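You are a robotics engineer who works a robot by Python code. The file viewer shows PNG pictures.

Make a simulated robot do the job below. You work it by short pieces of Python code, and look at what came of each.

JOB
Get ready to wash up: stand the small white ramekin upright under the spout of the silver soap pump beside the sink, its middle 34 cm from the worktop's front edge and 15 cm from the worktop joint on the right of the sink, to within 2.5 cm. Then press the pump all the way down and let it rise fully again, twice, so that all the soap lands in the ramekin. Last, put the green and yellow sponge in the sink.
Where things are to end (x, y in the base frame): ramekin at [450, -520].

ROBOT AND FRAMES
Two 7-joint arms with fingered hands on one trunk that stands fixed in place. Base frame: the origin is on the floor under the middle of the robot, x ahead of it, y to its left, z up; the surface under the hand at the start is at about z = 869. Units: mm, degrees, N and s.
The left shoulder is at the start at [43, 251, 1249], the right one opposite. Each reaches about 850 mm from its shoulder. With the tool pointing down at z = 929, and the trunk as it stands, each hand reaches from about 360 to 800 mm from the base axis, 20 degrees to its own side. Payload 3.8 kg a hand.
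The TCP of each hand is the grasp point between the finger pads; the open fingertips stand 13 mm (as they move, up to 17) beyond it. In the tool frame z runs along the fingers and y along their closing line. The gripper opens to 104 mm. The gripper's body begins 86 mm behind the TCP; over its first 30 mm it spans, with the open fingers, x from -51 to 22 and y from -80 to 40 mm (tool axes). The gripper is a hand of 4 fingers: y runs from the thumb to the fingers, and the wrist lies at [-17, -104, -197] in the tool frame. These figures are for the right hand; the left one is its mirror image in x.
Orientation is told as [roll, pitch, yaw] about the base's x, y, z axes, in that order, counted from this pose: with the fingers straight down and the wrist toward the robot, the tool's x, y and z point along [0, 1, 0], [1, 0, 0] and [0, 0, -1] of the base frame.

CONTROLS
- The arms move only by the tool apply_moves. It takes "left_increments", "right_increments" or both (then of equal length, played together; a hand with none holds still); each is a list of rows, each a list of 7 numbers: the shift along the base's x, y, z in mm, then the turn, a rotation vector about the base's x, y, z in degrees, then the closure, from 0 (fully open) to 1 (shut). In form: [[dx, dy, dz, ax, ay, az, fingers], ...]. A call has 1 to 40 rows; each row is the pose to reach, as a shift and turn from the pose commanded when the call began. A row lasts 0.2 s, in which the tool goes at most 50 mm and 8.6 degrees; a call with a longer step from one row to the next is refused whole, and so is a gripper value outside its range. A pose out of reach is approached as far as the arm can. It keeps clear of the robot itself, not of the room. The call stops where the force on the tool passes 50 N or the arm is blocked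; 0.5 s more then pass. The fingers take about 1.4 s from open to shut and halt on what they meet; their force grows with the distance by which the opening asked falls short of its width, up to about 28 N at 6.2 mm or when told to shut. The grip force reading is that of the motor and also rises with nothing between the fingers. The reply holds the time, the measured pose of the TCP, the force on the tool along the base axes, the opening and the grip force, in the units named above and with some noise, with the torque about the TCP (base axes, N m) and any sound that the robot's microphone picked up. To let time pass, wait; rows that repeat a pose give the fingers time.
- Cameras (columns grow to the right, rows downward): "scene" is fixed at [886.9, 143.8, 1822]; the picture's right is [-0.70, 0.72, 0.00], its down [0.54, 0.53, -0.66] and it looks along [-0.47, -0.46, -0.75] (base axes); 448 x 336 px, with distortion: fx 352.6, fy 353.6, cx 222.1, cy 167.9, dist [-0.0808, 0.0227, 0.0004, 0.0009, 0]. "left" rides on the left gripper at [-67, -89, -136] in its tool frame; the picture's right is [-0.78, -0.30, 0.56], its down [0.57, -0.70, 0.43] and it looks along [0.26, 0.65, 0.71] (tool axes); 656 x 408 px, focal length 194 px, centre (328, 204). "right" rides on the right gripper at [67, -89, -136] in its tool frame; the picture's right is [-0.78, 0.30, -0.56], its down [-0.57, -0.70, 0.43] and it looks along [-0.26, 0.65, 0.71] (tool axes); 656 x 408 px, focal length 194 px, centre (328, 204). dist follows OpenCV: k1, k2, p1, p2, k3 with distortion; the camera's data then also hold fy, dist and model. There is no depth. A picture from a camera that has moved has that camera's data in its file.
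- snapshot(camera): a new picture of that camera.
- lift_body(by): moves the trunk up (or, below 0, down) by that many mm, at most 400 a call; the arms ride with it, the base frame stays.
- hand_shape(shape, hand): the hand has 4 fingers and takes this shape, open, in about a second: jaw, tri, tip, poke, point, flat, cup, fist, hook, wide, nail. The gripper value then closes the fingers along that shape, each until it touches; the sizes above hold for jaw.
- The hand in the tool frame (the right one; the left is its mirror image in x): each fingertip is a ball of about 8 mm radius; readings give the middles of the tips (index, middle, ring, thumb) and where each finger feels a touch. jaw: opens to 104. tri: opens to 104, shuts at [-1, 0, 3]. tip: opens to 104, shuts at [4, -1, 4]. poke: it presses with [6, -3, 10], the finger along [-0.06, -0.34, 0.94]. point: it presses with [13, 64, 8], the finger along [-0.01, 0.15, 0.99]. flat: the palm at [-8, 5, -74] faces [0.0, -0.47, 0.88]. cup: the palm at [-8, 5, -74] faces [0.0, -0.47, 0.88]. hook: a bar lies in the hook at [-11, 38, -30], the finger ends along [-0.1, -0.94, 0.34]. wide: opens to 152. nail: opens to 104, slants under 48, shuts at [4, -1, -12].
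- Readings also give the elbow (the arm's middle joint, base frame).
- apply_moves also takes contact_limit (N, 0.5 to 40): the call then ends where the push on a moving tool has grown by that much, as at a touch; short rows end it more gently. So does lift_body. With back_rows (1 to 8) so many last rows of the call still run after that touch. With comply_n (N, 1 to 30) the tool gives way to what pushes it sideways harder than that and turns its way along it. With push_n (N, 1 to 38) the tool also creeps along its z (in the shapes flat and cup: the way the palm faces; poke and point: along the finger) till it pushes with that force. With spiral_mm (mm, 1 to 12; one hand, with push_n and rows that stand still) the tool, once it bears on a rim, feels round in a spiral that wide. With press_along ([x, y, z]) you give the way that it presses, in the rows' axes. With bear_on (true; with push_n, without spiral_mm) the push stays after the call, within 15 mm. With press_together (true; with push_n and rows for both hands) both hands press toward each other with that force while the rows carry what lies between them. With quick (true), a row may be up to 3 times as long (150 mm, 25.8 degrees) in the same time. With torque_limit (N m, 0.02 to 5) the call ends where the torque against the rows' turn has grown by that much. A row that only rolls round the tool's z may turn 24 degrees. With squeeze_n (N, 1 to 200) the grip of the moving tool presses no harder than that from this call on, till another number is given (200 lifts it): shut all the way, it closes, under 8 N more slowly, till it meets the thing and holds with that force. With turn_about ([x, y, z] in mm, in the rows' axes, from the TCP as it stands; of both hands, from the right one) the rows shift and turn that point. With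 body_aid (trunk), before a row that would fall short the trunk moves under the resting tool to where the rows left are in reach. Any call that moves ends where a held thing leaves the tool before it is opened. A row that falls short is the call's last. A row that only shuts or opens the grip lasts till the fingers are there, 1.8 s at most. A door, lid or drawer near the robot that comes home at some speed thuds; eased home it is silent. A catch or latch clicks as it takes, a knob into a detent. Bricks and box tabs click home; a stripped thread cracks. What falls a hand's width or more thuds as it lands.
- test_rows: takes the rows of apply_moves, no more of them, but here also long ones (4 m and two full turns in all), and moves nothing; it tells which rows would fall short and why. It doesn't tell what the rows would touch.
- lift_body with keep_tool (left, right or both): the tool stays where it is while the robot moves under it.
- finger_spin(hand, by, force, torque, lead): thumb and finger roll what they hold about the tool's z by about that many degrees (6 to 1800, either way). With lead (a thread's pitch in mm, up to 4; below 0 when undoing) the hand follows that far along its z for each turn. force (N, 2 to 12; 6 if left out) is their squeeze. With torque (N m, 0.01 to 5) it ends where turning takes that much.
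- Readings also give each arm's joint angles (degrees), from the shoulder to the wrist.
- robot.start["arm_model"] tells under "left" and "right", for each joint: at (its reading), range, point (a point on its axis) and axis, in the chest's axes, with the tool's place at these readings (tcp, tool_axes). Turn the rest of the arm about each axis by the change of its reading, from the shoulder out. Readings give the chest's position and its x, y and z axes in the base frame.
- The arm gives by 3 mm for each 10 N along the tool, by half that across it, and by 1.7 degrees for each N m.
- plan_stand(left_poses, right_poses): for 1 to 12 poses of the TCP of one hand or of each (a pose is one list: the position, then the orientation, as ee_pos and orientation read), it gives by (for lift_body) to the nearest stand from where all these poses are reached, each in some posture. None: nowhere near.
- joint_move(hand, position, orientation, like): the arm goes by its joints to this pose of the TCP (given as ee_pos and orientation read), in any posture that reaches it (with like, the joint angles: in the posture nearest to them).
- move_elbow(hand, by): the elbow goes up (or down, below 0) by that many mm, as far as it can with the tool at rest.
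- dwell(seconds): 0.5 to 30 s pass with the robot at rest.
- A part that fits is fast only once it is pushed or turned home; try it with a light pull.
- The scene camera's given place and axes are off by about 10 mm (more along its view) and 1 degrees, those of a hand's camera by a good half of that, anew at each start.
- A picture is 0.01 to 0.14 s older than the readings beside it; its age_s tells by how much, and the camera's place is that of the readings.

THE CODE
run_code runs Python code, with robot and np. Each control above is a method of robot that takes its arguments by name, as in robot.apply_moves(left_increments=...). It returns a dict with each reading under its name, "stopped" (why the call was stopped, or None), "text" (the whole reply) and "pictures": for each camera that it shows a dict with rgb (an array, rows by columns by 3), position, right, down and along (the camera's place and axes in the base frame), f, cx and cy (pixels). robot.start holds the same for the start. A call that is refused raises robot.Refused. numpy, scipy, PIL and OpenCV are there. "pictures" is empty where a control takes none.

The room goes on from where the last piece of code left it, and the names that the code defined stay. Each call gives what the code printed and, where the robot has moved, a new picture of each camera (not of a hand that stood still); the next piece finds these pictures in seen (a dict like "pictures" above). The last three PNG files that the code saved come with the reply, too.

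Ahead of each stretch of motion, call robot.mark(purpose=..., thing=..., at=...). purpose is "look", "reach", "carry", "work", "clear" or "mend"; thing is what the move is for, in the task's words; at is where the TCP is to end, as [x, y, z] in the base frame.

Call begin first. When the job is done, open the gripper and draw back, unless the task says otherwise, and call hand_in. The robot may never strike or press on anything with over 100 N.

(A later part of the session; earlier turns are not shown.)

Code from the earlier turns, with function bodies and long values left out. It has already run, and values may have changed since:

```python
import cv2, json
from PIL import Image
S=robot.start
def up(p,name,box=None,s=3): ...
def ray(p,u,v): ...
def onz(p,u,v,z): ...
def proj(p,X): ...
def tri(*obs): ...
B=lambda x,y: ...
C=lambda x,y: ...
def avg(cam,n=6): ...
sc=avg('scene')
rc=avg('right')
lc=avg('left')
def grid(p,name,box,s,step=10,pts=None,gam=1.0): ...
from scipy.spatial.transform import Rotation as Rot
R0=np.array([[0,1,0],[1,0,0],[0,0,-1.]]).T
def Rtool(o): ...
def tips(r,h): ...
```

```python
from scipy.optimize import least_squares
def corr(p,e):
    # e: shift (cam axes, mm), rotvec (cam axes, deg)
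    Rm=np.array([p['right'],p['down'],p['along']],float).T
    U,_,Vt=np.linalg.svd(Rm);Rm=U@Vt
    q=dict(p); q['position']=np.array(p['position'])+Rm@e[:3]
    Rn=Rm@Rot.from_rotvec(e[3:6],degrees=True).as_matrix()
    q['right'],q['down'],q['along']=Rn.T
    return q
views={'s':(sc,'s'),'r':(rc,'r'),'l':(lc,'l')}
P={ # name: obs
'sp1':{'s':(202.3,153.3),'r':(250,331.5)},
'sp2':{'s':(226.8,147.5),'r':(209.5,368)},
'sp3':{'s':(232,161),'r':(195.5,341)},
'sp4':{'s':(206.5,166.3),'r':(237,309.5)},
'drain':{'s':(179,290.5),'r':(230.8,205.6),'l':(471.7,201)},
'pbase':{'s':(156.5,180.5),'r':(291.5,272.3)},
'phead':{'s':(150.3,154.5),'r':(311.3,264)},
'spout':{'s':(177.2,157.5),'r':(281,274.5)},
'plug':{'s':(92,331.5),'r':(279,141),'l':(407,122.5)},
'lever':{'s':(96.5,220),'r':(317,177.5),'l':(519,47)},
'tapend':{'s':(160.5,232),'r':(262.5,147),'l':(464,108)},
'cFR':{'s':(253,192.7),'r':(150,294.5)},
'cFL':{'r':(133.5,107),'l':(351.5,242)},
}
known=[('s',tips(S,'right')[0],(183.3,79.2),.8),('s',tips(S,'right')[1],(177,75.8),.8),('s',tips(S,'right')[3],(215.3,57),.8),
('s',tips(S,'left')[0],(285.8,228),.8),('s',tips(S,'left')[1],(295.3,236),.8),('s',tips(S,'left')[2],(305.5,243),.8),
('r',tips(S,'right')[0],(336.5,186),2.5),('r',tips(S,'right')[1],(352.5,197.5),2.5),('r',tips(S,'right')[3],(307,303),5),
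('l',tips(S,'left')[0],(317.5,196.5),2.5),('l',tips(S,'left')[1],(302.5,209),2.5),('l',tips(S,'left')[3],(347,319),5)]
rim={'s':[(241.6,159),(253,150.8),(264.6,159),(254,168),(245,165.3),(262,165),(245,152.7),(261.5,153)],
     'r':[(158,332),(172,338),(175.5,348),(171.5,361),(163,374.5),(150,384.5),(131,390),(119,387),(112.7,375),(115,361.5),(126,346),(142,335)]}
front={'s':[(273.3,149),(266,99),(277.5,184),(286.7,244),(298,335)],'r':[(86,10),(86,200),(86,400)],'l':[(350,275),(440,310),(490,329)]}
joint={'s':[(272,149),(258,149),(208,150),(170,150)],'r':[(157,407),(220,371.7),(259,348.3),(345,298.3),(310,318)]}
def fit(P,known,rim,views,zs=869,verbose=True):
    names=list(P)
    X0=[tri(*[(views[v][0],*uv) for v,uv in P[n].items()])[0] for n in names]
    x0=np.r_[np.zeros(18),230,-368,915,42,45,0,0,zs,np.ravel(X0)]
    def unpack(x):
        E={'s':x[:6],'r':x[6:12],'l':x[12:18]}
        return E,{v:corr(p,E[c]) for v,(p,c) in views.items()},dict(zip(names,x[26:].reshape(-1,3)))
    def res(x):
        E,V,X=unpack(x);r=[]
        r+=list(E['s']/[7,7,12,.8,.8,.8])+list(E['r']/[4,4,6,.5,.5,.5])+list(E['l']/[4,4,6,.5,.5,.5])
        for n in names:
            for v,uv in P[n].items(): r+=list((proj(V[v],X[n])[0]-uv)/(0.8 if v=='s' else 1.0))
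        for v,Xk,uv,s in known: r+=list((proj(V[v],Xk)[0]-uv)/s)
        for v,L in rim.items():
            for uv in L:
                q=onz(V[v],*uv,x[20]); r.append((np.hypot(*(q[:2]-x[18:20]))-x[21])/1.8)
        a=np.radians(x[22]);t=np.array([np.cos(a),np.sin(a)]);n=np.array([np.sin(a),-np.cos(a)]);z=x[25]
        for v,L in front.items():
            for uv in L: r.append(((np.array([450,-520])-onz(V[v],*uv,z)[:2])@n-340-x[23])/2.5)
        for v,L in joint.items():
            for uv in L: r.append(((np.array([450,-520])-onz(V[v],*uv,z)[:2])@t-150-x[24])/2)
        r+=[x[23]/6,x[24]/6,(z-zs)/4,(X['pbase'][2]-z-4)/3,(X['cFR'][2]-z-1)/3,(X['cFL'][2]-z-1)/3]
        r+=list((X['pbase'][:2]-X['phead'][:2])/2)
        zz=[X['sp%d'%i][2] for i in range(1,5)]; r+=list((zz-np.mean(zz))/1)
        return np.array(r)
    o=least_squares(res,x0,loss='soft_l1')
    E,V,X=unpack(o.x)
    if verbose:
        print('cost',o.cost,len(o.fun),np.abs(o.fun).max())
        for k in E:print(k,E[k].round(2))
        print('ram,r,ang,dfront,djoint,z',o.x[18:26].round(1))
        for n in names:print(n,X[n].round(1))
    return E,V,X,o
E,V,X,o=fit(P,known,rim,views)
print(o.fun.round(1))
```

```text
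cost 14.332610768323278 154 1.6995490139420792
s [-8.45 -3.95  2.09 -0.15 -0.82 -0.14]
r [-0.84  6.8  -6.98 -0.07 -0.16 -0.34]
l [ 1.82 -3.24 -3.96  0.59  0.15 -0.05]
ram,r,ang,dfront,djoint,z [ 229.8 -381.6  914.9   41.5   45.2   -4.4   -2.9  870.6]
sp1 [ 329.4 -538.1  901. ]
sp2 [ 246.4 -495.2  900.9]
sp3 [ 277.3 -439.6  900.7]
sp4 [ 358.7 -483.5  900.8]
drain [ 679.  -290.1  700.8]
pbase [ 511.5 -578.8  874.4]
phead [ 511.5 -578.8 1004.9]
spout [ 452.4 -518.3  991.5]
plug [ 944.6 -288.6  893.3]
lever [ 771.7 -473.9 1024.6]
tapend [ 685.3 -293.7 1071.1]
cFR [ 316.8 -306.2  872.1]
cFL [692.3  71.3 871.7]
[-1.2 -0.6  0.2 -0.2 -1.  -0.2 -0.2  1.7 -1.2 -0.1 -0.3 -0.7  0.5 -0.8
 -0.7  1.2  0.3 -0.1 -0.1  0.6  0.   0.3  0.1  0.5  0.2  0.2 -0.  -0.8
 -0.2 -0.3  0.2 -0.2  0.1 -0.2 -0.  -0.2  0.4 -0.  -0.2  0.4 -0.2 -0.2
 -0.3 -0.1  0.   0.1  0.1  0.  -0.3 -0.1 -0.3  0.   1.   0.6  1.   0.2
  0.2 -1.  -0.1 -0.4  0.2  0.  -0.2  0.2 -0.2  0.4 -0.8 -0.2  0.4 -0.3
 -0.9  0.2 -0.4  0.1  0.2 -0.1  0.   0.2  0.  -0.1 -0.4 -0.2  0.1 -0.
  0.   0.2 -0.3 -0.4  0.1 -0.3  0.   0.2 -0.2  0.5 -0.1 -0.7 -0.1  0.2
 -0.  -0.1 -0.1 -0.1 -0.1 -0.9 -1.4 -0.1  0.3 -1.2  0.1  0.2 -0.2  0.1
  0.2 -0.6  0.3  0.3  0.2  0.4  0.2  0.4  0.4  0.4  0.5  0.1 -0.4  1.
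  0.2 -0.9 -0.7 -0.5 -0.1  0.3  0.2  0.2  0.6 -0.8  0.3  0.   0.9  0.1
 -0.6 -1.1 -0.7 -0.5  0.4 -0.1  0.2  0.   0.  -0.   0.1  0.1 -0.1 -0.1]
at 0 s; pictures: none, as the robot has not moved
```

```python
s_,r_,l_=V['s'],V['r'],V['l']
Z=870.5
def height(p,xy,uv):
    zs=np.arange(860,1300,1.);d=np.linalg.norm(proj(p,np.c_[np.tile(xy,(len(zs),1)),zs])-uv,axis=1);return zs[d.argmin()],d.min().round(1)
jug=onz(s_,236.5,129.3,Z+4);print('jug',jug.round(),[onz(s_,*a,Z+4).round() for a in [(225,130),(248,130)]],height(s_,jug[:2],(238,100)))
zt=height(s_,jug[:2],(238,100))[0];print([onz(s_,*a,zt).round() for a in [(222.5,100),(253,100),(238,110)]])
print('jug handle',tri((s_,224.5,112),(r_,219,398)))
bot=onz(s_,133.5,170,Z);print('bottle',bot.round(),height(s_,bot[:2],(121,123)))
ket=onz(s_,164,116,Z+10);print('kettle',ket.round(),height(s_,ket[:2],(156.5,67)),onz(s_,164,131,Z+10).round())
print('kettle handle',tri((s_,161.5,86),(r_,361,396)),tri((s_,170,123),(r_,315,360)))
print('basin rim',[onz(r_,*a,Z).round() for a in [(168,270),(298,241),(152,119),(265,135)]])
print('basin floor',[onz(r_,*a,701).round() for a in [(164,159),(252,162),(274,250)]],[onz(s_,*a,701).round() for a in [(235,234),(147,234)]])
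print('ram base',[onz(s_,*a,Z).round() for a in [(253,175.5)]])
# arm model
AM=S['arm_model']['right']
def fk(q,r=S):
    Rm=np.eye(3);p=np.zeros(3);pts=[]
    for i in range(7):
        a=np.array(AM['axis'][i]);a/=np.linalg.norm(a);c=np.array(AM['point'][i])
        pts.append(Rm@c+p)
        Ri=Rot.from_rotvec(a*np.radians(q[i]-AM['at'][i])).as_matrix()
        p=p+Rm@(c-Ri@c);Rm=Rm@Ri
    Cx=np.array(r['chest axes']).T;c0=np.array(r['chest position'])
    T=Cx@(Rm@np.array(AM['tcp'])+p)+c0;Rt=Cx@Rm@np.array(AM['tool_axes']).T
    return T,Rt,np.array(pts)@Cx.T+c0
print(fk(AM['at']))
```

```text
jug [ 128. -558.  874.] [array([ 163., -587.,  874.]), array([  99., -523.,  874.])] (np.float64(1019.0), np.float64(0.7))
[array([ 166., -596., 1019.]), array([  88., -517., 1019.]), array([ 168., -517., 1019.])]
jug handle (array([ 239.8, -503.3, 1059.7]), [7.0, 7.0])
bottle [ 539. -679.  870.] (np.float64(1093.0), np.float64(1.5))
kettle [ 282. -821.  880.] (np.float64(1112.0), np.float64(0.7)) [ 339. -750.  880.]
kettle handle (array([ 302.3, -768.9, 1062.4]), [3.1, 3.1]) (array([ 330.4, -711.7,  940.6]), [0.2, 0.2])
basin rim [array([ 372., -300.,  870.]), array([ 618., -555.,  870.]), array([694.,  20., 870.]), array([ 943., -226.,  870.])]
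basin floor [array([692., -10., 701.]), array([ 922., -231.,  701.]), array([ 615., -528.,  701.])] [array([ 397., -306.,  701.]), array([ 624., -534.,  701.])]
ram base [array([ 257., -356.,  870.])]
(array([ 392.05756, -445.26285, 1338.89034]), array([[-6.56780000e-04,  9.99932960e-01,  1.90284000e-03],
       [ 1.00000351e+00,  6.98060000e-04, -7.83200000e-04],
       [-7.75040000e-04,  1.90318000e-03, -9.99936740e-01]]), array([[  42.5659 , -181.69664, 1249.34756],
       [  42.58626, -250.69679, 1249.33694],
       [  72.99402, -342.49358, 1251.10036],
       [ 158.27522, -551.42175, 1280.63688],
       [ 207.90828, -540.54193, 1366.47906],
       [ 287.21774, -461.9816 , 1535.1563 ],
       [ 320.41616, -462.00855, 1491.38584]]))
at 0 s; pictures: none, as the robot has not moved
```

```python
def enh(p,box,s,name,lo=2,hi=98,pts=None):
    q=dict(p);a=p['rgb'].astype(float);x0,y0,x1,y1=box;c=a[y0:y1,x0:x1]
    l,h=np.percentile(c,lo),np.percentile(c,hi);q['rgb']=np.clip((a-l)/(h-l)*255,0,255).astype(np.uint8);grid(q,name,box,s,10,pts)
hp=[(220,-525,z) for z in range(920,1020,15)]
enh(s_,(205,85,265,147),14,'a.png',15,90,proj(s_,hp))
print([onz(r_,219,395,z).round() for z in (960,990,1010)])
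rng=np.array(AM['range'])
def ik(T,Rt,r=S,seeds=None,dz=0,n=12):
    out=[];rs=np.random.RandomState(0)
    seeds=seeds if seeds is not None else [rs.uniform(rng[:,0],rng[:,1])*.8+rng.mean(1)*.2 for i in range(n)]
    for q0 in seeds:
        def res(q):
            t,R,_=fk(q,r)
            m=(q-rng.mean(1))/((rng[:,1]-rng[:,0])/2)
            return np.r_[t+[0,0,dz]-T,5*Rot.from_matrix(R@Rt.T).as_rotvec(degrees=True),1.5*m**4]
        o=least_squares(res,np.clip(q0,rng[:,0]+1,rng[:,1]-1),bounds=(rng[:,0],rng[:,1]),max_nfev=60)
        e=np.linalg.norm(o.fun[:6]);mg=np.minimum(o.x-rng[:,0],rng[:,1]-o.x).min()
        out.append((round(e,1),round(mg),o.x.round(),fk(o.x,r)[2][3].round()))
    return out
def Rg(yaw,tilt,pitch=0):
    # tilt>0: index side up (fingers point toward tool +x side)
    return Rot.from_euler('z',yaw,degrees=True).as_matrix()@R0@Rot.from_euler('y',tilt,degrees=True).as_matrix()@Rot.from_euler('x',pitch,degrees=True).as_matrix()
def eul(R): return Rot.from_matrix(R@R0.T).as_euler('xyz',degrees=True)
print(Rg(-90,35).round(2))
q0=np.array(AM['at'])
for T in [(230,-382,900),(450,-520,900)]:
  for yaw,tilt in [(-135,35),(-110,35),(-90,35),(-70,35),(-45,35),(0,-42),(20,-42),(45,-42)]:
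    print(T,yaw,tilt,ik(np.array(T),Rg(yaw,tilt),seeds=[q0]))
```

```text
[array([ 224., -523.,  960.]), array([ 228., -515.,  990.]), array([ 231., -509., 1010.])]
[[ 0.82  0.    0.57]
 [ 0.   -1.    0.  ]
 [ 0.57  0.   -0.82]]
(230, -382, 900) -135 35 [(np.float64(0.0), 3, array([  89.,   45., -140.,  141., -116.,  107.,   75.]), array([ 282., -465., 1207.]))]
(230, -382, 900) -110 35 [(np.float64(22.0), 0, array([  82.,   45., -147.,  144., -142.,  115.,   61.]), array([ 272., -468., 1178.]))]
(230, -382, 900) -90 35 [(np.float64(48.3), 0, array([  78.,   53., -147.,  144., -164.,  115.,   38.]), array([ 235., -498., 1169.]))]
(230, -382, 900) -70 35 [(np.float64(72.5), 0, array([ 116.,  147., -147.,  144., -164.,   48.,  -80.]), array([-191., -440., 1128.]))]
(230, -382, 900) -45 35 [(np.float64(11.9), 0, array([ 107.,  147., -147.,  144., -164.,   29.,  -96.]), array([-207., -440., 1166.]))]
(230, -382, 900) 0 -42 [(np.float64(46.4), 0, array([  85.,   47., -147.,  144., -164.,  115.,  -77.]), array([ 267., -476., 1190.]))]
(230, -382, 900) 20 -42 [(np.float64(97.4), 0, array([ 114.,  129., -147.,  144., -164.,   46., -172.]), array([-127., -512., 1160.]))]
(230, -382, 900) 45 -42 [(np.float64(81.0), 0, array([  83.,  118., -125.,  144., -164.,   24., -172.]), array([ -89., -546., 1256.]))]
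(450, -520, 900) -135 35 [(np.float64(0.0), 16, array([  88.,   57., -119.,   98., -127.,   99.,   17.]), array([ 236., -508., 1215.]))]
(450, -520, 900) -110 35 [(np.float64(0.0), 14, array([  79.,   70., -110.,  111., -150.,   90.,   -0.]), array([ 171., -544., 1205.]))]
(450, -520, 900) -90 35 [(np.float64(0.0), 1, array([  62.,   80.,  -94.,  116., -163.,   74.,  -16.]), array([ 113., -563., 1204.]))]
(450, -520, 900) -70 35 [(np.float64(6.1), 0, array([ -18.,   54.,   11.,  114., -164.,   59.,  -74.]), array([ 1.000e+00, -5.150e+02,  1.067e+03]))]
(450, -520, 900) -45 35 [(np.float64(1.3), 0, array([ 115.,   94., -147.,  105., -164.,   20.,  -55.]), array([  44., -573., 1223.]))]
(450, -520, 900) 0 -42 [(np.float64(4.4), 0, array([ 109.,   68., -147.,  113., -164.,   67., -112.]), array([ 181., -543., 1262.]))]
(450, -520, 900) 20 -42 [(np.float64(10.8), 0, array([ -12.,   66.,   -3.,  115., -164.,   51., -172.]), array([  36., -545., 1115.]))]
(450, -520, 900) 45 -42 [(np.float64(7.9), 0, array([ 117.,   94., -147.,  109., -164.,   15., -167.]), array([  47., -573., 1224.]))]
at 0 s; pictures: a.png
```

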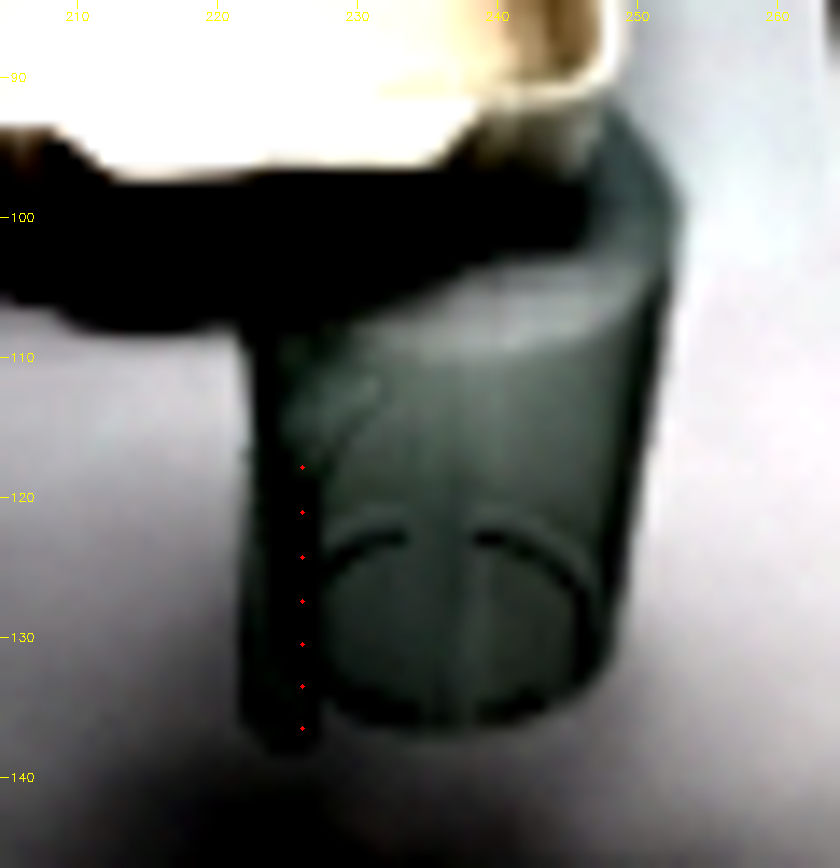

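```python
np.set_printoptions(suppress=True,linewidth=200,legacy='1.25')
def ikpath(poses,q,dz=0,r=S,n=6):
    # follow from current pose
    T0,Rc,_=fk(q,r);T0=T0+[0,0,dz];out=[]
    for T,Rt in poses:
        rv=Rot.from_matrix(Rt@Rc.T).as_rotvec();worst=0
        for a in np.linspace(0,1,n+1)[1:]:
            e,mg,q,el=ik(T0+(np.array(T)-T0)*a,Rot.from_rotvec(rv*a).as_matrix()@Rc,r,[q],dz)[0];worst=max(worst,e)
        out.append((worst,e,mg,q,el+[0,0,dz]));T0=np.array(T,float);Rc=Rt
    return out
for dz in (0,120,240):
  for yaw,tilt in [(-160,30),(-135,30),(-110,30),(-90,30),(0,-42),(45,-42),(75,-42)]:
    o1=ik(np.array((230,-382,900)),Rg(yaw,tilt),seeds=[q0],dz=dz)[0];o2=ik(np.array((450,-520,900)),Rg(yaw,tilt),seeds=[o1[2]],dz=dz)[0]
    print(dz,yaw,tilt,o1,'|',o2[:3])
```

```text
0 -160 30 (0.0, 13, array([  89.,   53., -128.,  131.,  -98.,  102.,   74.]), array([ 252., -495., 1214.])) | (0.0, 15, array([  90.,   48., -120.,   78., -103.,  100.,   23.]))
0 -135 30 (0.0, 3, array([  89.,   50., -136.,  141., -116.,  107.,   67.]), array([ 263., -485., 1210.])) | (0.0, 17, array([  88.,   58., -117.,   96., -124.,   98.,   12.]))
0 -110 30 (24.6, 0, array([  80.,   52., -139.,  144., -142.,  115.,   50.]), array([ 244., -493., 1177.])) | (0.0, 19, array([  80.,   70., -108.,  109., -145.,   90.,   -6.]))
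0 -90 30 (45.1, 0, array([  77.,   54., -147.,  144., -164.,  115.,   35.]), array([ 232., -501., 1168.])) | (0.0, 7, array([  65.,   79.,  -95.,  114., -157.,   76.,  -22.]))
0 0 -42 (46.4, 0, array([  85.,   47., -147.,  144., -164.,  115.,  -77.]), array([ 267., -476., 1190.])) | (4.4, 0, array([ 109.,   68., -147.,  113., -164.,   67., -112.]))
0 45 -42 (81.0, 0, array([  83.,  118., -125.,  144., -164.,   24., -172.]), array([ -89., -546., 1256.])) | (7.9, 0, array([ 117.,   94., -147.,  109., -164.,   15., -167.]))
0 75 -42 (96.1, 0, array([  30.,  114.,  -77.,  139., -164.,    0., -172.]), array([   3., -557., 1345.])) | (13.5, 0, array([ -38.,  101.,   -3.,   92., -164.,  -26., -172.]))
120 -160 30 (0.0, 18, array([  66.,   47., -121.,  112., -112.,   97.,   69.]), array([ 246., -471., 1128.])) | (0.0, 24, array([  70.,   39., -110.,   57., -110.,   91.,   19.]))
120 -135 30 (0.0, 13, array([  66.,   46., -128.,  121., -130.,  102.,   62.]), array([ 246., -467., 1120.])) | (0.0, 28, array([  70.,   49., -112.,   78., -129.,   87.,   14.]))
120 -110 30 (0.0, 9, array([  62.,   49., -135.,  127., -155.,  106.,   48.]), array([ 224., -482., 1113.])) | (0.0, 15, array([  68.,   58., -113.,   92., -149.,   78.,    4.]))
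120 -90 30 (23.6, 0, array([  67.,   45., -147.,  129., -164.,  106.,   41.]), array([ 245., -468., 1120.])) | (0.0, 0, array([  70.,   65., -120.,   97., -164.,   65.,   -2.]))
120 0 -42 (42.4, 0, array([  70.,   36., -147.,  126., -164.,  112.,  -67.]), array([ 281., -425., 1116.])) | (24.4, 0, array([  89.,   50., -147.,   93., -164.,   61.,  -94.]))
120 45 -42 (122.7, 0, array([  99.,  109., -147.,  130., -164.,   20., -172.]), array([ -47., -560., 1216.])) | (31.0, 0, array([  14.,   74.,  -49.,   89., -164.,    7., -172.]))
120 75 -42 (133.3, 0, array([ -20.,   95.,  -36.,  120., -164.,   -1., -172.]), array([  69., -573., 1249.])) | (77.3, 0, array([ -66.,  102.,   18.,   88., -164.,  -22., -172.]))
240 -160 30 (0.0, 26, array([  49.,   37., -113.,   86., -120.,   89.,   60.]), array([ 227., -425., 1048.])) | (18.9, 9, array([  51.,   17.,  -92.,   11., -123.,   75.,    2.]))
240 -135 30 (0.0, 24, array([  48.,   37., -121.,   94., -138.,   91.,   55.]), array([ 222., -427., 1046.])) | (0.0, 35, array([  54.,   31., -110.,   43., -129.,   70.,    9.]))
240 -110 30 (0.0, 7, array([  48.,   39., -132.,  100., -157.,   93.,   48.]), array([ 216., -434., 1047.])) | (0.0, 16, array([  56.,   41., -118.,   63., -148.,   62.,   11.]))
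240 -90 30 (16.8, 0, array([  54.,   33., -147.,  102., -164.,   91.,   47.]), array([ 240., -415., 1052.])) | (0.0, 0, array([  60.,   45., -131.,   69., -164.,   52.,   16.]))
240 0 -42 (42.1, 0, array([  56.,   26., -147.,   98., -164.,   98.,  -63.]), array([ 261., -378., 1047.])) | (24.2, 0, array([  67.,   34., -147.,   64., -164.,   52.,  -80.]))
240 45 -42 (146.1, 0, array([ -18.,   67.,  -34.,  101., -164.,   11., -172.]), array([  13., -541., 1110.])) | (52.0, 0, array([  28.,   55.,  -69.,   55., -164.,  -10., -172.]))
240 75 -42 (155.5, 0, array([  41.,   72., -104.,   91., -164.,  -11., -172.]), array([ 114., -548., 1143.])) | (40.1, 0, array([  39.,   35.,  -98.,    2., -164.,  -62., -172.]))
at 0 s; pictures: none, as the robot has not moved
```

```python
from scipy.interpolate import PchipInterpolator
cmd={'T':np.array(S['right_ee_pos'],float),'R':Rtool(S['right_orientation']),'g':0.0}
def sync(r):
    cmd['T']=np.array(r['right_ee_pos'],float);cmd['R']=Rtool(r['right_orientation'])
def mkrows(wps,vmax=40,amax=8,ease=True,nmin=2):
    # wps: list of (T,R,g); smooth path through them, sampled with eased speed
    Ts=[cmd['T']]+[np.array(w[0],float) for w in wps];Rs=[cmd['R']]+[w[1] for w in wps];gs=[cmd['g']]+[w[2] for w in wps]
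    d=[max(np.linalg.norm(Ts[i+1]-Ts[i])/vmax,np.degrees(Rot.from_matrix(Rs[i+1]@Rs[i].T).magnitude())/amax,1e-3) for i in range(len(wps))]
    s=np.r_[0,np.cumsum(d)];fT=PchipInterpolator(s,np.array(Ts)) if len(wps)>1 else (lambda u:Ts[0]+(Ts[1]-Ts[0])*u/s[-1])
    def at(u):
        i=min(np.searchsorted(s,u,'right')-1,len(d)-1);a=(u-s[i])/d[i]
        R=Rot.from_rotvec(Rot.from_matrix(Rs[i+1]@Rs[i].T).as_rotvec()*a).as_matrix()@Rs[i]
        return fT(u),R,gs[i]+(gs[i+1]-gs[i])*a
    n=max(nmin,int(np.ceil(s[-1]))+(1 if ease else 0))
    while True:
        w=np.ones(n)
        if ease and n>=3: w[0]=.55;w[-1]=.45
        us=np.cumsum(w)/w.sum()*s[-1];ps=[at(min(u,s[-1])) for u in us];pp=[(Ts[0],Rs[0],0)]+ps
        if all(np.linalg.norm(b[0]-a[0])<min(49,vmax*1.2) and np.degrees(Rot.from_matrix(b[1]@a[1].T).magnitude())<8.5 for a,b in zip(pp,pp[1:])):break
        n+=1
    rows=[[*(T-cmd['T']),*Rot.from_matrix(R@cmd['R'].T).as_rotvec(degrees=True),float(np.clip(g,0,1))] for T,R,g in ps]
    return [[float(round(v,3)) for v in r] for r in rows],ps
def show(r):
    print('stopped:',r['stopped']);print('\n'.join(l for l in r['text'].split('\n') if not l.startswith(('left','chest axes'))))
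def go(wps,vmax=40,amax=8,ease=True,hold=0,nmin=2,quiet=False,**kw):
    global last
    rows,ps=mkrows(wps,vmax,amax,ease,nmin);rows+=[rows[-1]]*hold
    r=robot.apply_moves(right_increments=rows,**kw);last=r
    cmd['g']=ps[-1][2]
    if r['stopped']: sync(r)
    else: cmd['T'],cmd['R']=np.array(ps[-1][0]),ps[-1][1]
    if not quiet: show(r)
    return r
ram=np.array([230,-381.6,903.5])
for yaw in (-150,-160,-170):
    Rp=Rg(yaw,35);pre=ram+[0,0,65]-15*Rp[:,2]
    wps=[((340,-420,1130),Rg(yaw*.62,15),0),(pre,Rp,0),(ram,Rp,0)]
    rows,ps=mkrows(wps);print(yaw,len(rows),pre.round(),robot.test_rows(right_increments=rows)['text'])
    print(ikpath([(w[0],w[1]) for w in wps],q0))
```

```text
-150 23 [ 226. -374.  981.] right hand would fall short: row 14, 15, 16, 17, 18, 19, 20, 21, 22, 23 (row 14: joint 4, 6 at its end (1 is at the shoulder); short by 24.0 mm and 8.0 degrees; another posture of the arm reaches the last pose; with body_aid the robot looks for a place from which the rows are in reach)
right fingertips at the last pose, as now bent (base frame): [[183.0, -420.0, 910.0], [173.0, -404.0, 896.0], [163.0, -385.0, 885.0], [280.0, -351.0, 904.0]]
[(0.1, 0.1, 0, array([ 152.,   77., -136.,  143., -103.,  115.,  -27.]), array([ 110., -560., 1319.])), (25.6, 4.1, 0, array([ 106.,   46., -135.,  144.,  -90.,  105.,   80.]), array([ 279., -469., 1279.])), (0, 0.0, 9, array([  90.,   47., -134.,  135., -104.,  104.,   78.]), array([ 276., -472., 1215.]))]
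-160 24 [ 227. -374.  981.] right hand would fall short: row 15, 16, 17, 18, 19, 20, 21, 22 (row 15: joint 4, 6 at its end (1 is at the shoulder); short by 12.0 mm and 4.0 degrees; another posture of the arm reaches the last pose; with body_aid the robot looks for a place from which the rows are in reach)
right fingertips at the last pose, as now bent (base frame): [[177.0, -411.0, 910.0], [169.0, -394.0, 896.0], [163.0, -373.0, 885.0], [285.0, -360.0, 904.0]]
[(0.1, 0.0, 0, array([ 151.,   73., -137.,  141.,  -99.,  115.,  -19.]), array([ 122., -553., 1335.])), (8.2, 0.0, 4, array([ 106.,   49., -133.,  140.,  -84.,  104.,   82.]), array([ 270., -479., 1280.])), (0, 0.0, 12, array([  90.,   49., -131.,  131.,  -97.,  103.,   80.]), array([ 270., -479., 1215.]))]
-170 25 [ 229. -373.  981.] every row is in reach
right fingertips at the last pose, as now bent (base frame): [[172.0, -402.0, 910.0], [168.0, -384.0, 896.0], [165.0, -362.0, 885.0], [287.0, -371.0, 904.0]]
[(0.1, 0.0, 0, array([ 150.,   69., -137.,  139.,  -95.,  115.,  -12.]), array([ 133., -545., 1348.])), (0, 0.0, 9, array([ 105.,   51., -131.,  135.,  -79.,  103.,   84.]), array([ 261., -488., 1275.])), (0, 0.0, 13, array([  89.,   51., -127.,  127.,  -92.,  102.,   82.]), array([ 261., -487., 1215.]))]
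at 0 s; pictures: scene
```

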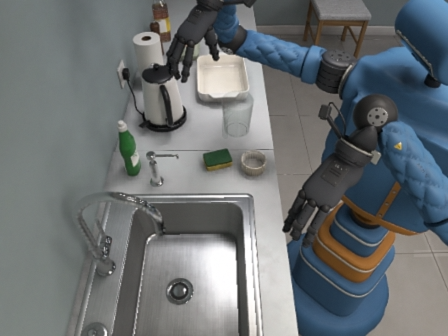

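```python
Rp=Rg(-170,35);pre=ram+[0,0,65]-15*Rp[:,2]
wps=[((360,-435,1130),Rg(-105,15),0),(pre,Rp,0)]
rows,ps=mkrows(wps);t=robot.test_rows(right_increments=rows)['text'];print(t)
if 'every row' in t:
    robot.mark(purpose='reach',thing='small white ramekin',at=ram.tolist())
    r=go(wps)
```

```text
every row is in reach
right fingertips at the last pose, as now bent (base frame): [[170.0, -393.0, 987.0], [166.0, -375.0, 973.0], [164.0, -354.0, 963.0], [286.0, -362.0, 982.0]]
stopped: None
time: 6.1
right_ee_pos: [228.4, -372.4, 984.6]
right_orientation: [34.9, -0.1, -170.3]
right_wrist_force: [-0.4, -0.1, -0.9]
right_wrist_torque: [-0.01, 0.0, 0.02]
right_gripper_width: 103.7
right_grip_force: 0.1
right_shape: jaw
right_fingertips: [[12.1, 59.2, 3.0], [-11.7, 60.0, 4.1], [-35.1, 60.7, -0.4], [-0.1, -59.8, 1.3]]
right_joint angles: [109.9, 48.1, -136.7, 135.7, -77.9, 98.4, 84.0]
right_elbow: [270.0, -478.4, 1298.9]
right joints allow a turn about the tool's z of: [60.0, -60.0]
trunk travel left (down, up): [-400.0, 356.0]
chest position: [24.8, -0.9, 1256.9]
at 6 s; pictures: scene, right
```

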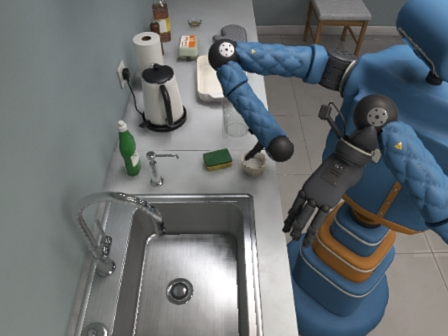

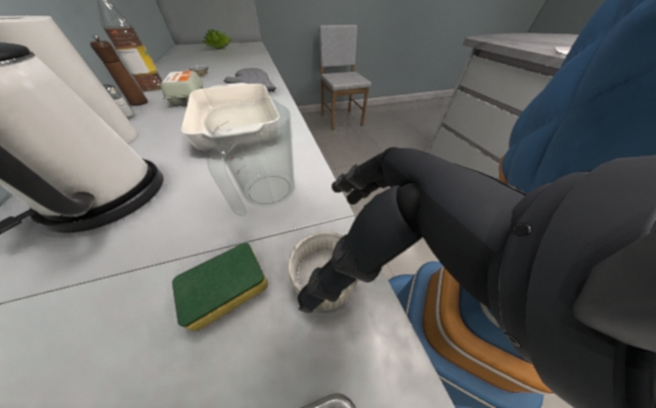

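```python
rc2=avg('right',4);sc2=avg('scene',4);r2=corr(rc2,E['r'])
def circ(c,r,z,n=24): a=np.linspace(0,2*np.pi,n,endpoint=False);return np.c_[c[0]+r*np.cos(a),c[1]+r*np.sin(a),np.full(n,z)]
pts=np.r_[circ((229.8,-381.6),41.5,914.9),[X['sp%d'%i] for i in range(1,5)],tips(last,'right')]
grid(r2,'a.png',(160,200,380,340),6,10,proj(r2,pts))
grid(r2,'b.png',(275,220,370,320),11,10)
grid(corr(sc2,E['s']),'c.png',(200,100,320,200),9,10,proj(s_,pts))
```

```text
at 6 s; pictures: a.png, b.png, c.png
```

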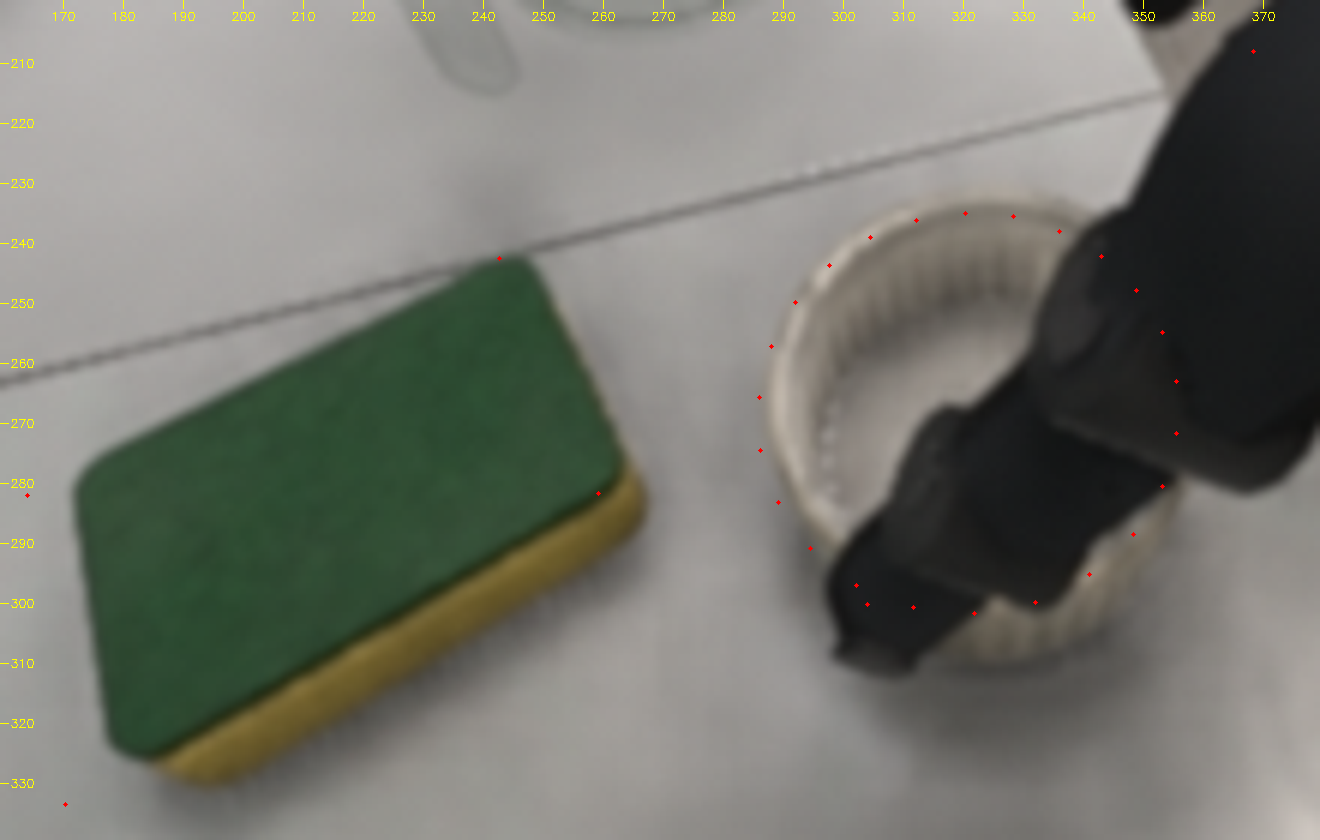

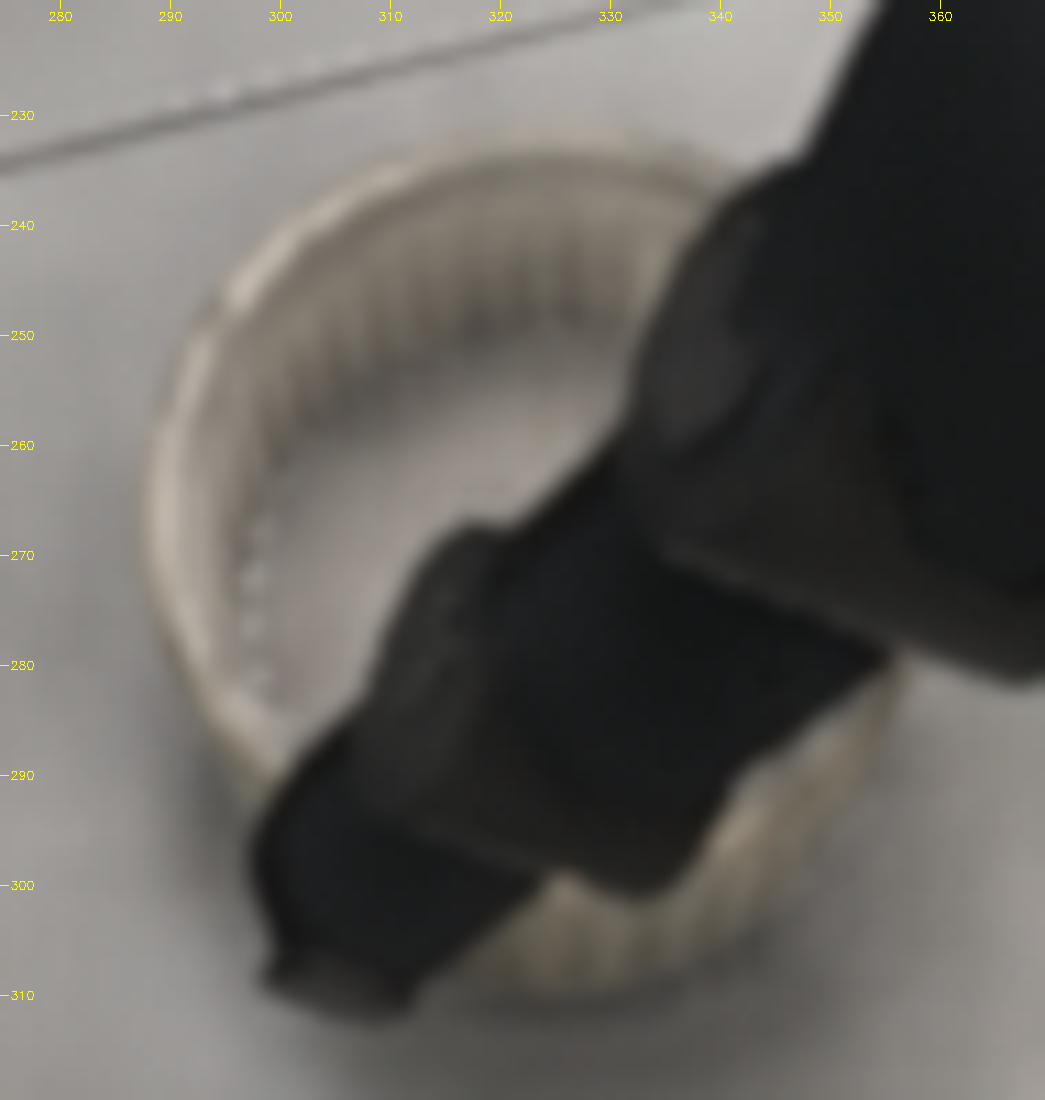

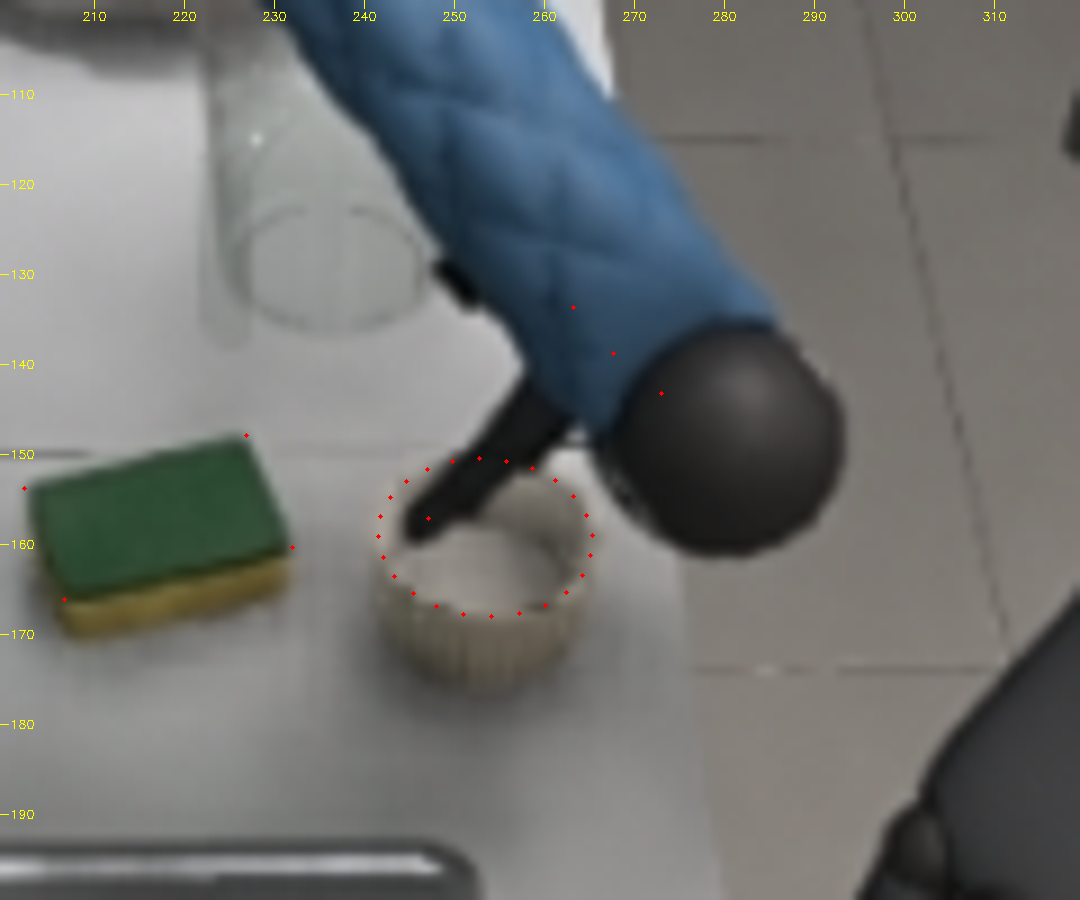

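```python
views['r2']=(rc2,'r')
for k,uv in {'sp1':(171,278),'sp2':(246,239.5),'sp3':(265,279.5),'sp4':(178.5,329.5)}.items():P[k]['r2']=uv
rim['r2']=[(289.5,265),(293,251),(301,241),(312,235),(325,232.5),(338,234.5),(291.5,279),(297,287),(346,288)]
joint['r2']=[(160,263.3),(200,254),(295,228),(353,215.5)];front['r2']=[(354,215),(346.7,200)]
known.append(('s',tips(last,'right')[3],(246.5,157),1.2))
E,V,X,o=fit(P,known,rim,views)
r2=V['r2'];pts=np.r_[circ(o.x[18:20],o.x[21],o.x[20]),[X['sp%d'%i] for i in range(1,5)],tips(last,'right'),circ(o.x[18:20],38,o.x[25])]
grid(r2,'a.png',(160,170,380,340),6,10,proj(r2,pts))
```

```text
cost 19.16552937963656 179 1.8570611606014682
s [-12.9   -3.74   1.43  -0.13  -0.47  -0.22]
r [-1.24  7.43 -9.16 -0.18 -0.24 -0.2 ]
l [ 1.7  -3.63 -5.04  0.41  0.13  0.14]
ram,r,ang,dfront,djoint,z [ 226.8 -380.1  914.7   41.7   45.1   -0.9   -1.7  869.9]
sp1 [ 325.3 -537.7  899.6]
sp2 [ 242.6 -495.2  899.7]
sp3 [ 274.1 -436.9  899.3]
sp4 [ 355.6 -481.7  899.3]
drain [ 676.6 -288.6  699.8]
pbase [ 508.9 -578.   873.3]
phead [ 509.  -578.1 1003.6]
spout [ 450.  -517.7  990.1]
plug [ 943.1 -288.   892.1]
lever [ 770.2 -473.6 1023.1]
tapend [ 684.2 -293.3 1070.4]
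cFR [ 314.  -304.5  871.5]
cFL [691.3  73.2 871.1]
at 6 s; pictures: a.png
```

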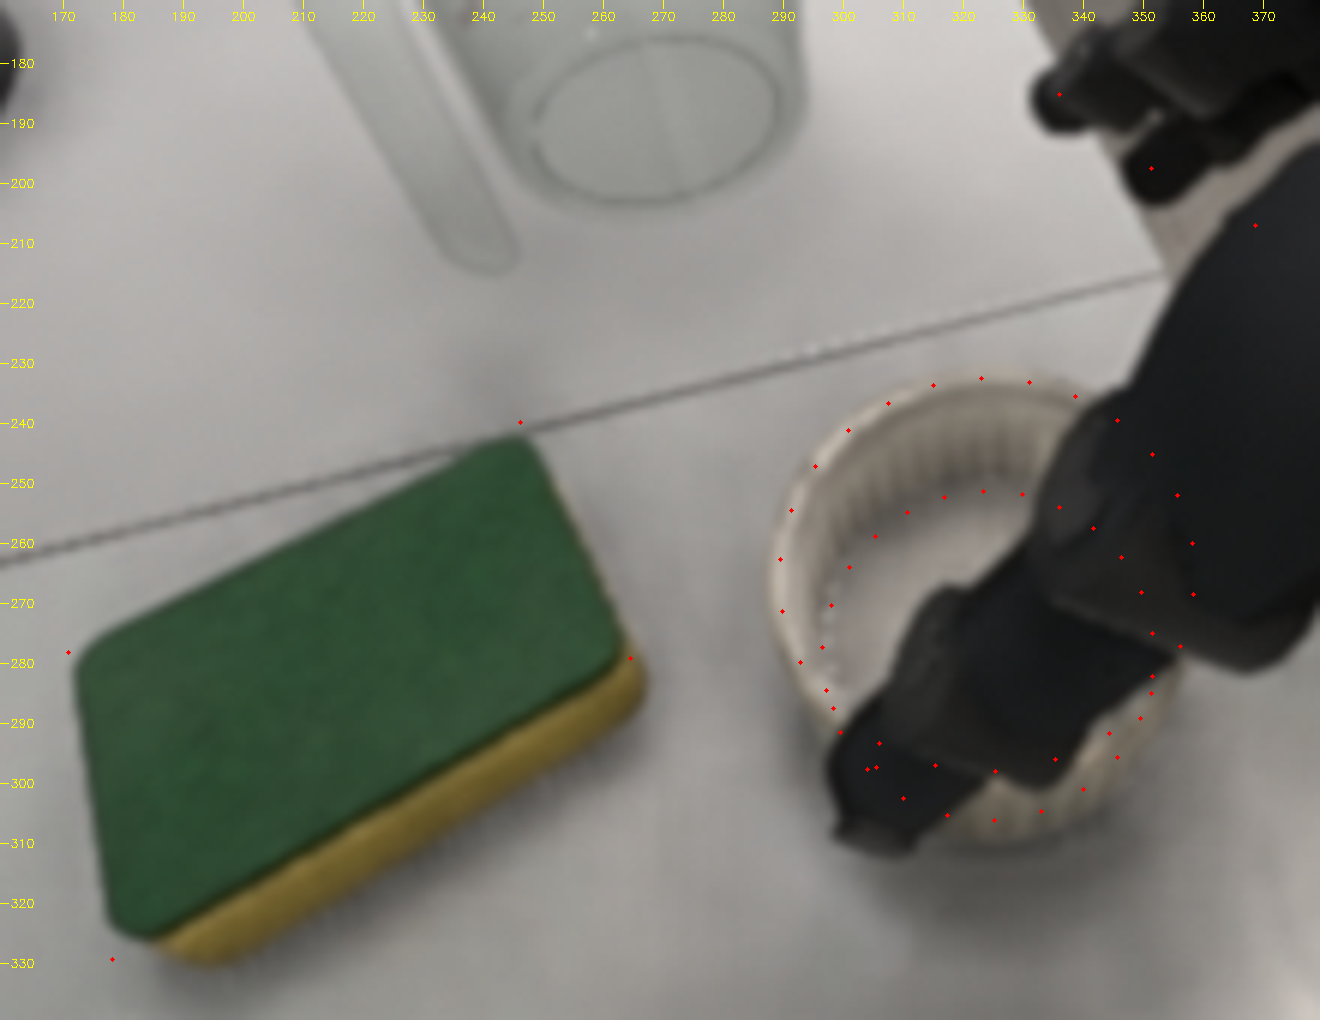

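```python
s0=robot.snapshot(camera='right');print(s0.get('right_ee_pos'),cmd['T'])
ramc=o.x[18:20].copy()
xp=Rp[:,0].copy();xp[2]=0;xp/=np.linalg.norm(xp)
grasp=np.r_[ramc+3*xp[:2],903.0];print(grasp)
robot.mark(purpose='reach',thing='small white ramekin',at=grasp.tolist())
r=go([(grasp,Rp,0)],vmax=20)
```

```text
None [ 228.50599246 -373.12706218  980.78728066]
[ 227.3140708  -383.04132417  903.        ]
stopped: None
time: 7.6
right_ee_pos: [224.3, -381.5, 906.6]
right_orientation: [35.1, -0.1, -170.1]
right_wrist_force: [-0.2, -0.3, -0.4]
right_wrist_torque: [-0.01, -0.01, -0.01]
right_gripper_width: 103.7
right_grip_force: 0.1
right_shape: jaw
right_fingertips: [[12.1, 59.2, 3.0], [-11.7, 60.0, 4.1], [-35.1, 60.7, -0.4], [-0.1, -59.8, 1.3]]
right_joint angles: [94.3, 48.4, -134.4, 128.4, -89.9, 96.5, 83.7]
right_elbow: [271.6, -479.3, 1236.7]
right joints allow a turn about the tool's z of: [90.0, -70.0]
trunk travel left (down, up): [-407.0, 349.0]
chest position: [26.1, -0.7, 1253.8]
at 8 s; pictures: scene, right
```

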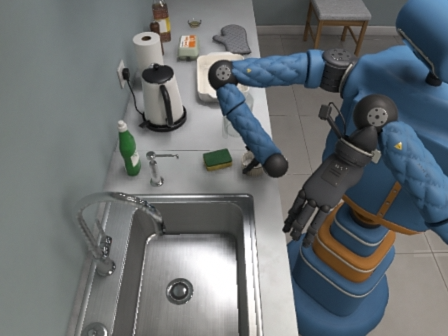

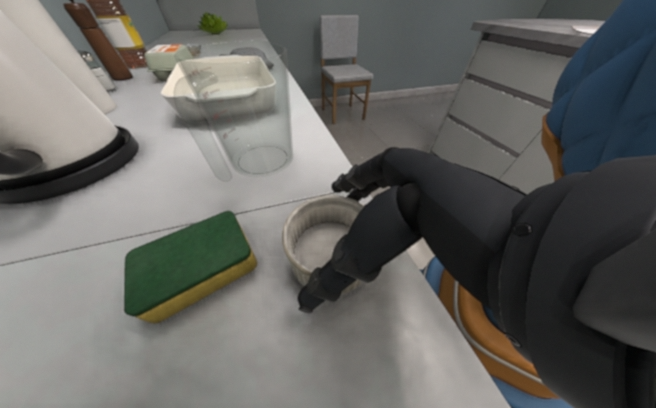

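```python
r3=corr(avg('right',3),E['r']);print(r3['position'],seen['right']['position'])
pts=np.r_[circ(o.x[18:20],o.x[21],o.x[20]),[X['sp%d'%i] for i in range(1,5)],tips(last,'right')]
grid(r3,'a.png',(110,160,400,330),4,10,proj(r3,pts))
sync(last)
g=grasp-cmd['T'];print(g)
r=robot.apply_moves(right_increments=[[*g,0,0,0,0.03],[*g,0,0,0,1],[*g,0,0,0,1]],squeeze_n=16);last=r;show(r);sync(r);cmd['g']=1
```

```text
[ 318.57614887 -339.33945506 1058.99180961] [ 307.6 -343.5 1057.3]
[ 3.0140708  -1.54132417 -3.6       ]
stopped: None
time: 9.0
right_ee_pos: [229.1, -384.0, 903.2]
right_orientation: [35.1, 0.0, -170.1]
right_wrist_force: [1.1, -0.7, 1.1]
right_mean force: [0.15, 0.27, 0.36]
right_wrist_torque: [0.03, -0.05, -0.02]
right_gripper_width: 82.7
right_grip_force: 15.9
right_shape: jaw
right_fingertips: [[12.0, 51.8, 4.2], [-10.3, 49.9, 4.8], [-34.3, 47.6, -0.1], [-0.6, -47.6, 2.8]]
right_touch: [[11.7, 45.1, -7.2], [-10.6, 45.3, 3.4], -, [-2.1, -42.2, -15.8]]
right_joint angles: [93.9, 48.4, -134.5, 127.3, -90.4, 96.2, 82.8]
right_elbow: [271.3, -477.1, 1233.1]
right joints allow a turn about the tool's z of: [90.0, -70.0]
trunk travel left (down, up): [-407.0, 349.0]
chest position: [26.3, -0.7, 1253.7]
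at 9 s; pictures: scene, right, a.png
```

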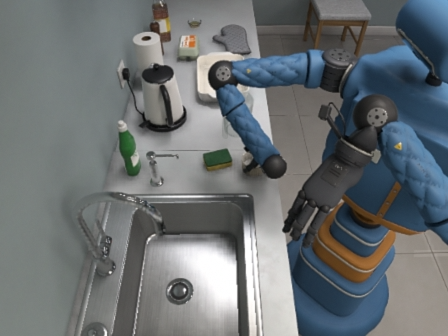

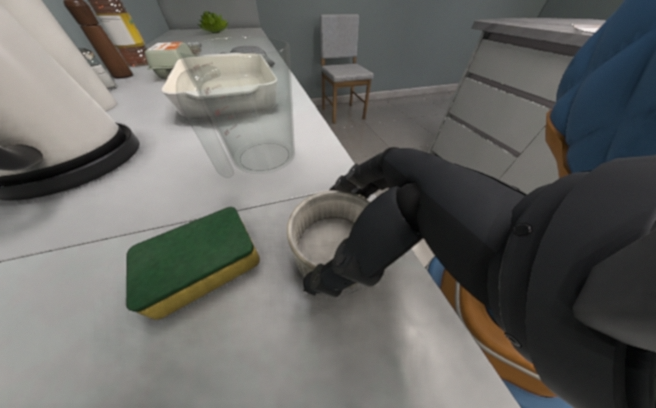

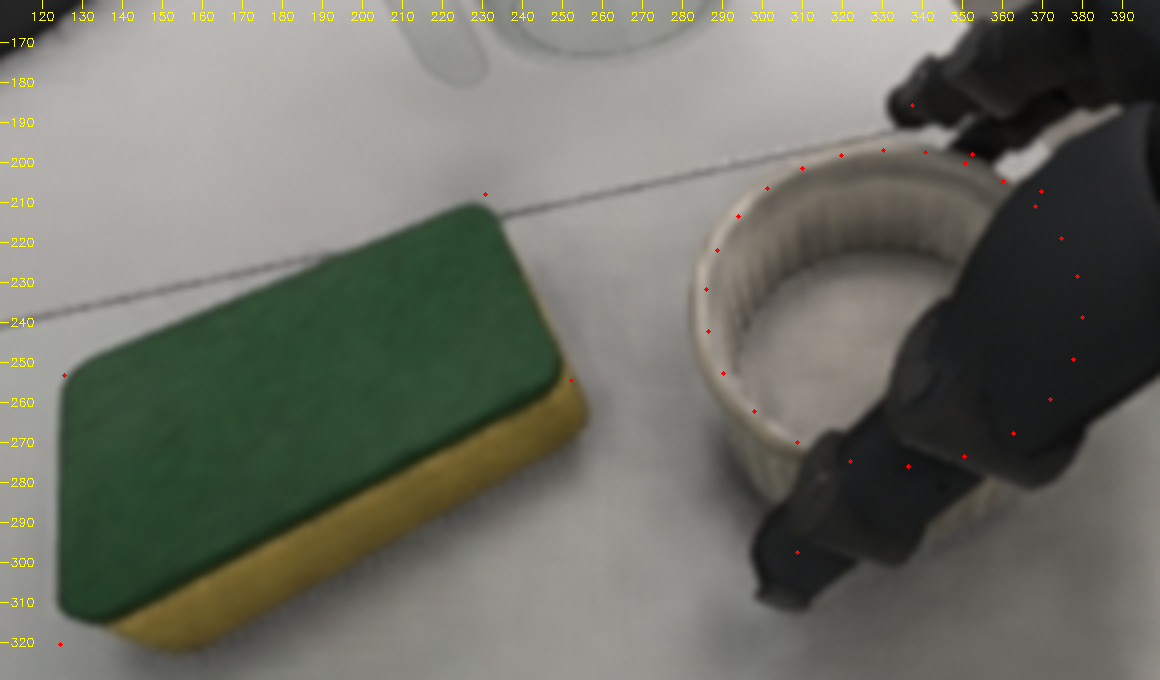

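```python
r4raw=avg('right',4);r4=corr(r4raw,E['r']);Gr=last
pts=np.r_[circ(o.x[18:20],o.x[21],o.x[20])]
grid(r4,'a.png',(270,170,400,310),8,10,proj(r4,pts))
tv=np.array([.7071,.7071,0]);nv=np.array([.7071,-.7071,0]);uz=np.array([0,0,1.])
tgt=np.array([450,-520,903.2])
Rq=Rg(-135,35)
w1=cmd['T']+[4,-4,34];w2=np.array([300,-425,953.]);w3=tgt-65*nv+48*uz
wps=[(w1,Rp,1),(w2,Rg(-153,35),1),(w3,Rq,1)]
rows,ps=mkrows(wps+[(tgt,Rq,1)],vmax=30,amax=6);print(robot.test_rows(right_increments=rows)['text']);print(np.round([p[0] for p in ps]))
```

```text
every row is in reach
right fingertips at the last pose, as now bent (base frame): [[421.0, -565.0, 905.0], [409.0, -550.0, 892.0], [396.0, -533.0, 882.0], [484.0, -486.0, 899.0]]
[[ 230. -385.  922.]
 [ 236. -390.  940.]
 [ 256. -402.  948.]
 [ 284. -417.  952.]
 [ 310. -430.  953.]
 [ 337. -441.  953.]
 [ 365. -453.  952.]
 [ 390. -466.  952.]
 [ 411. -479.  950.]
 [ 429. -495.  936.]
 [ 444. -512.  914.]
 [ 450. -520.  903.]]
at 9 s; pictures: scene, a.png
```

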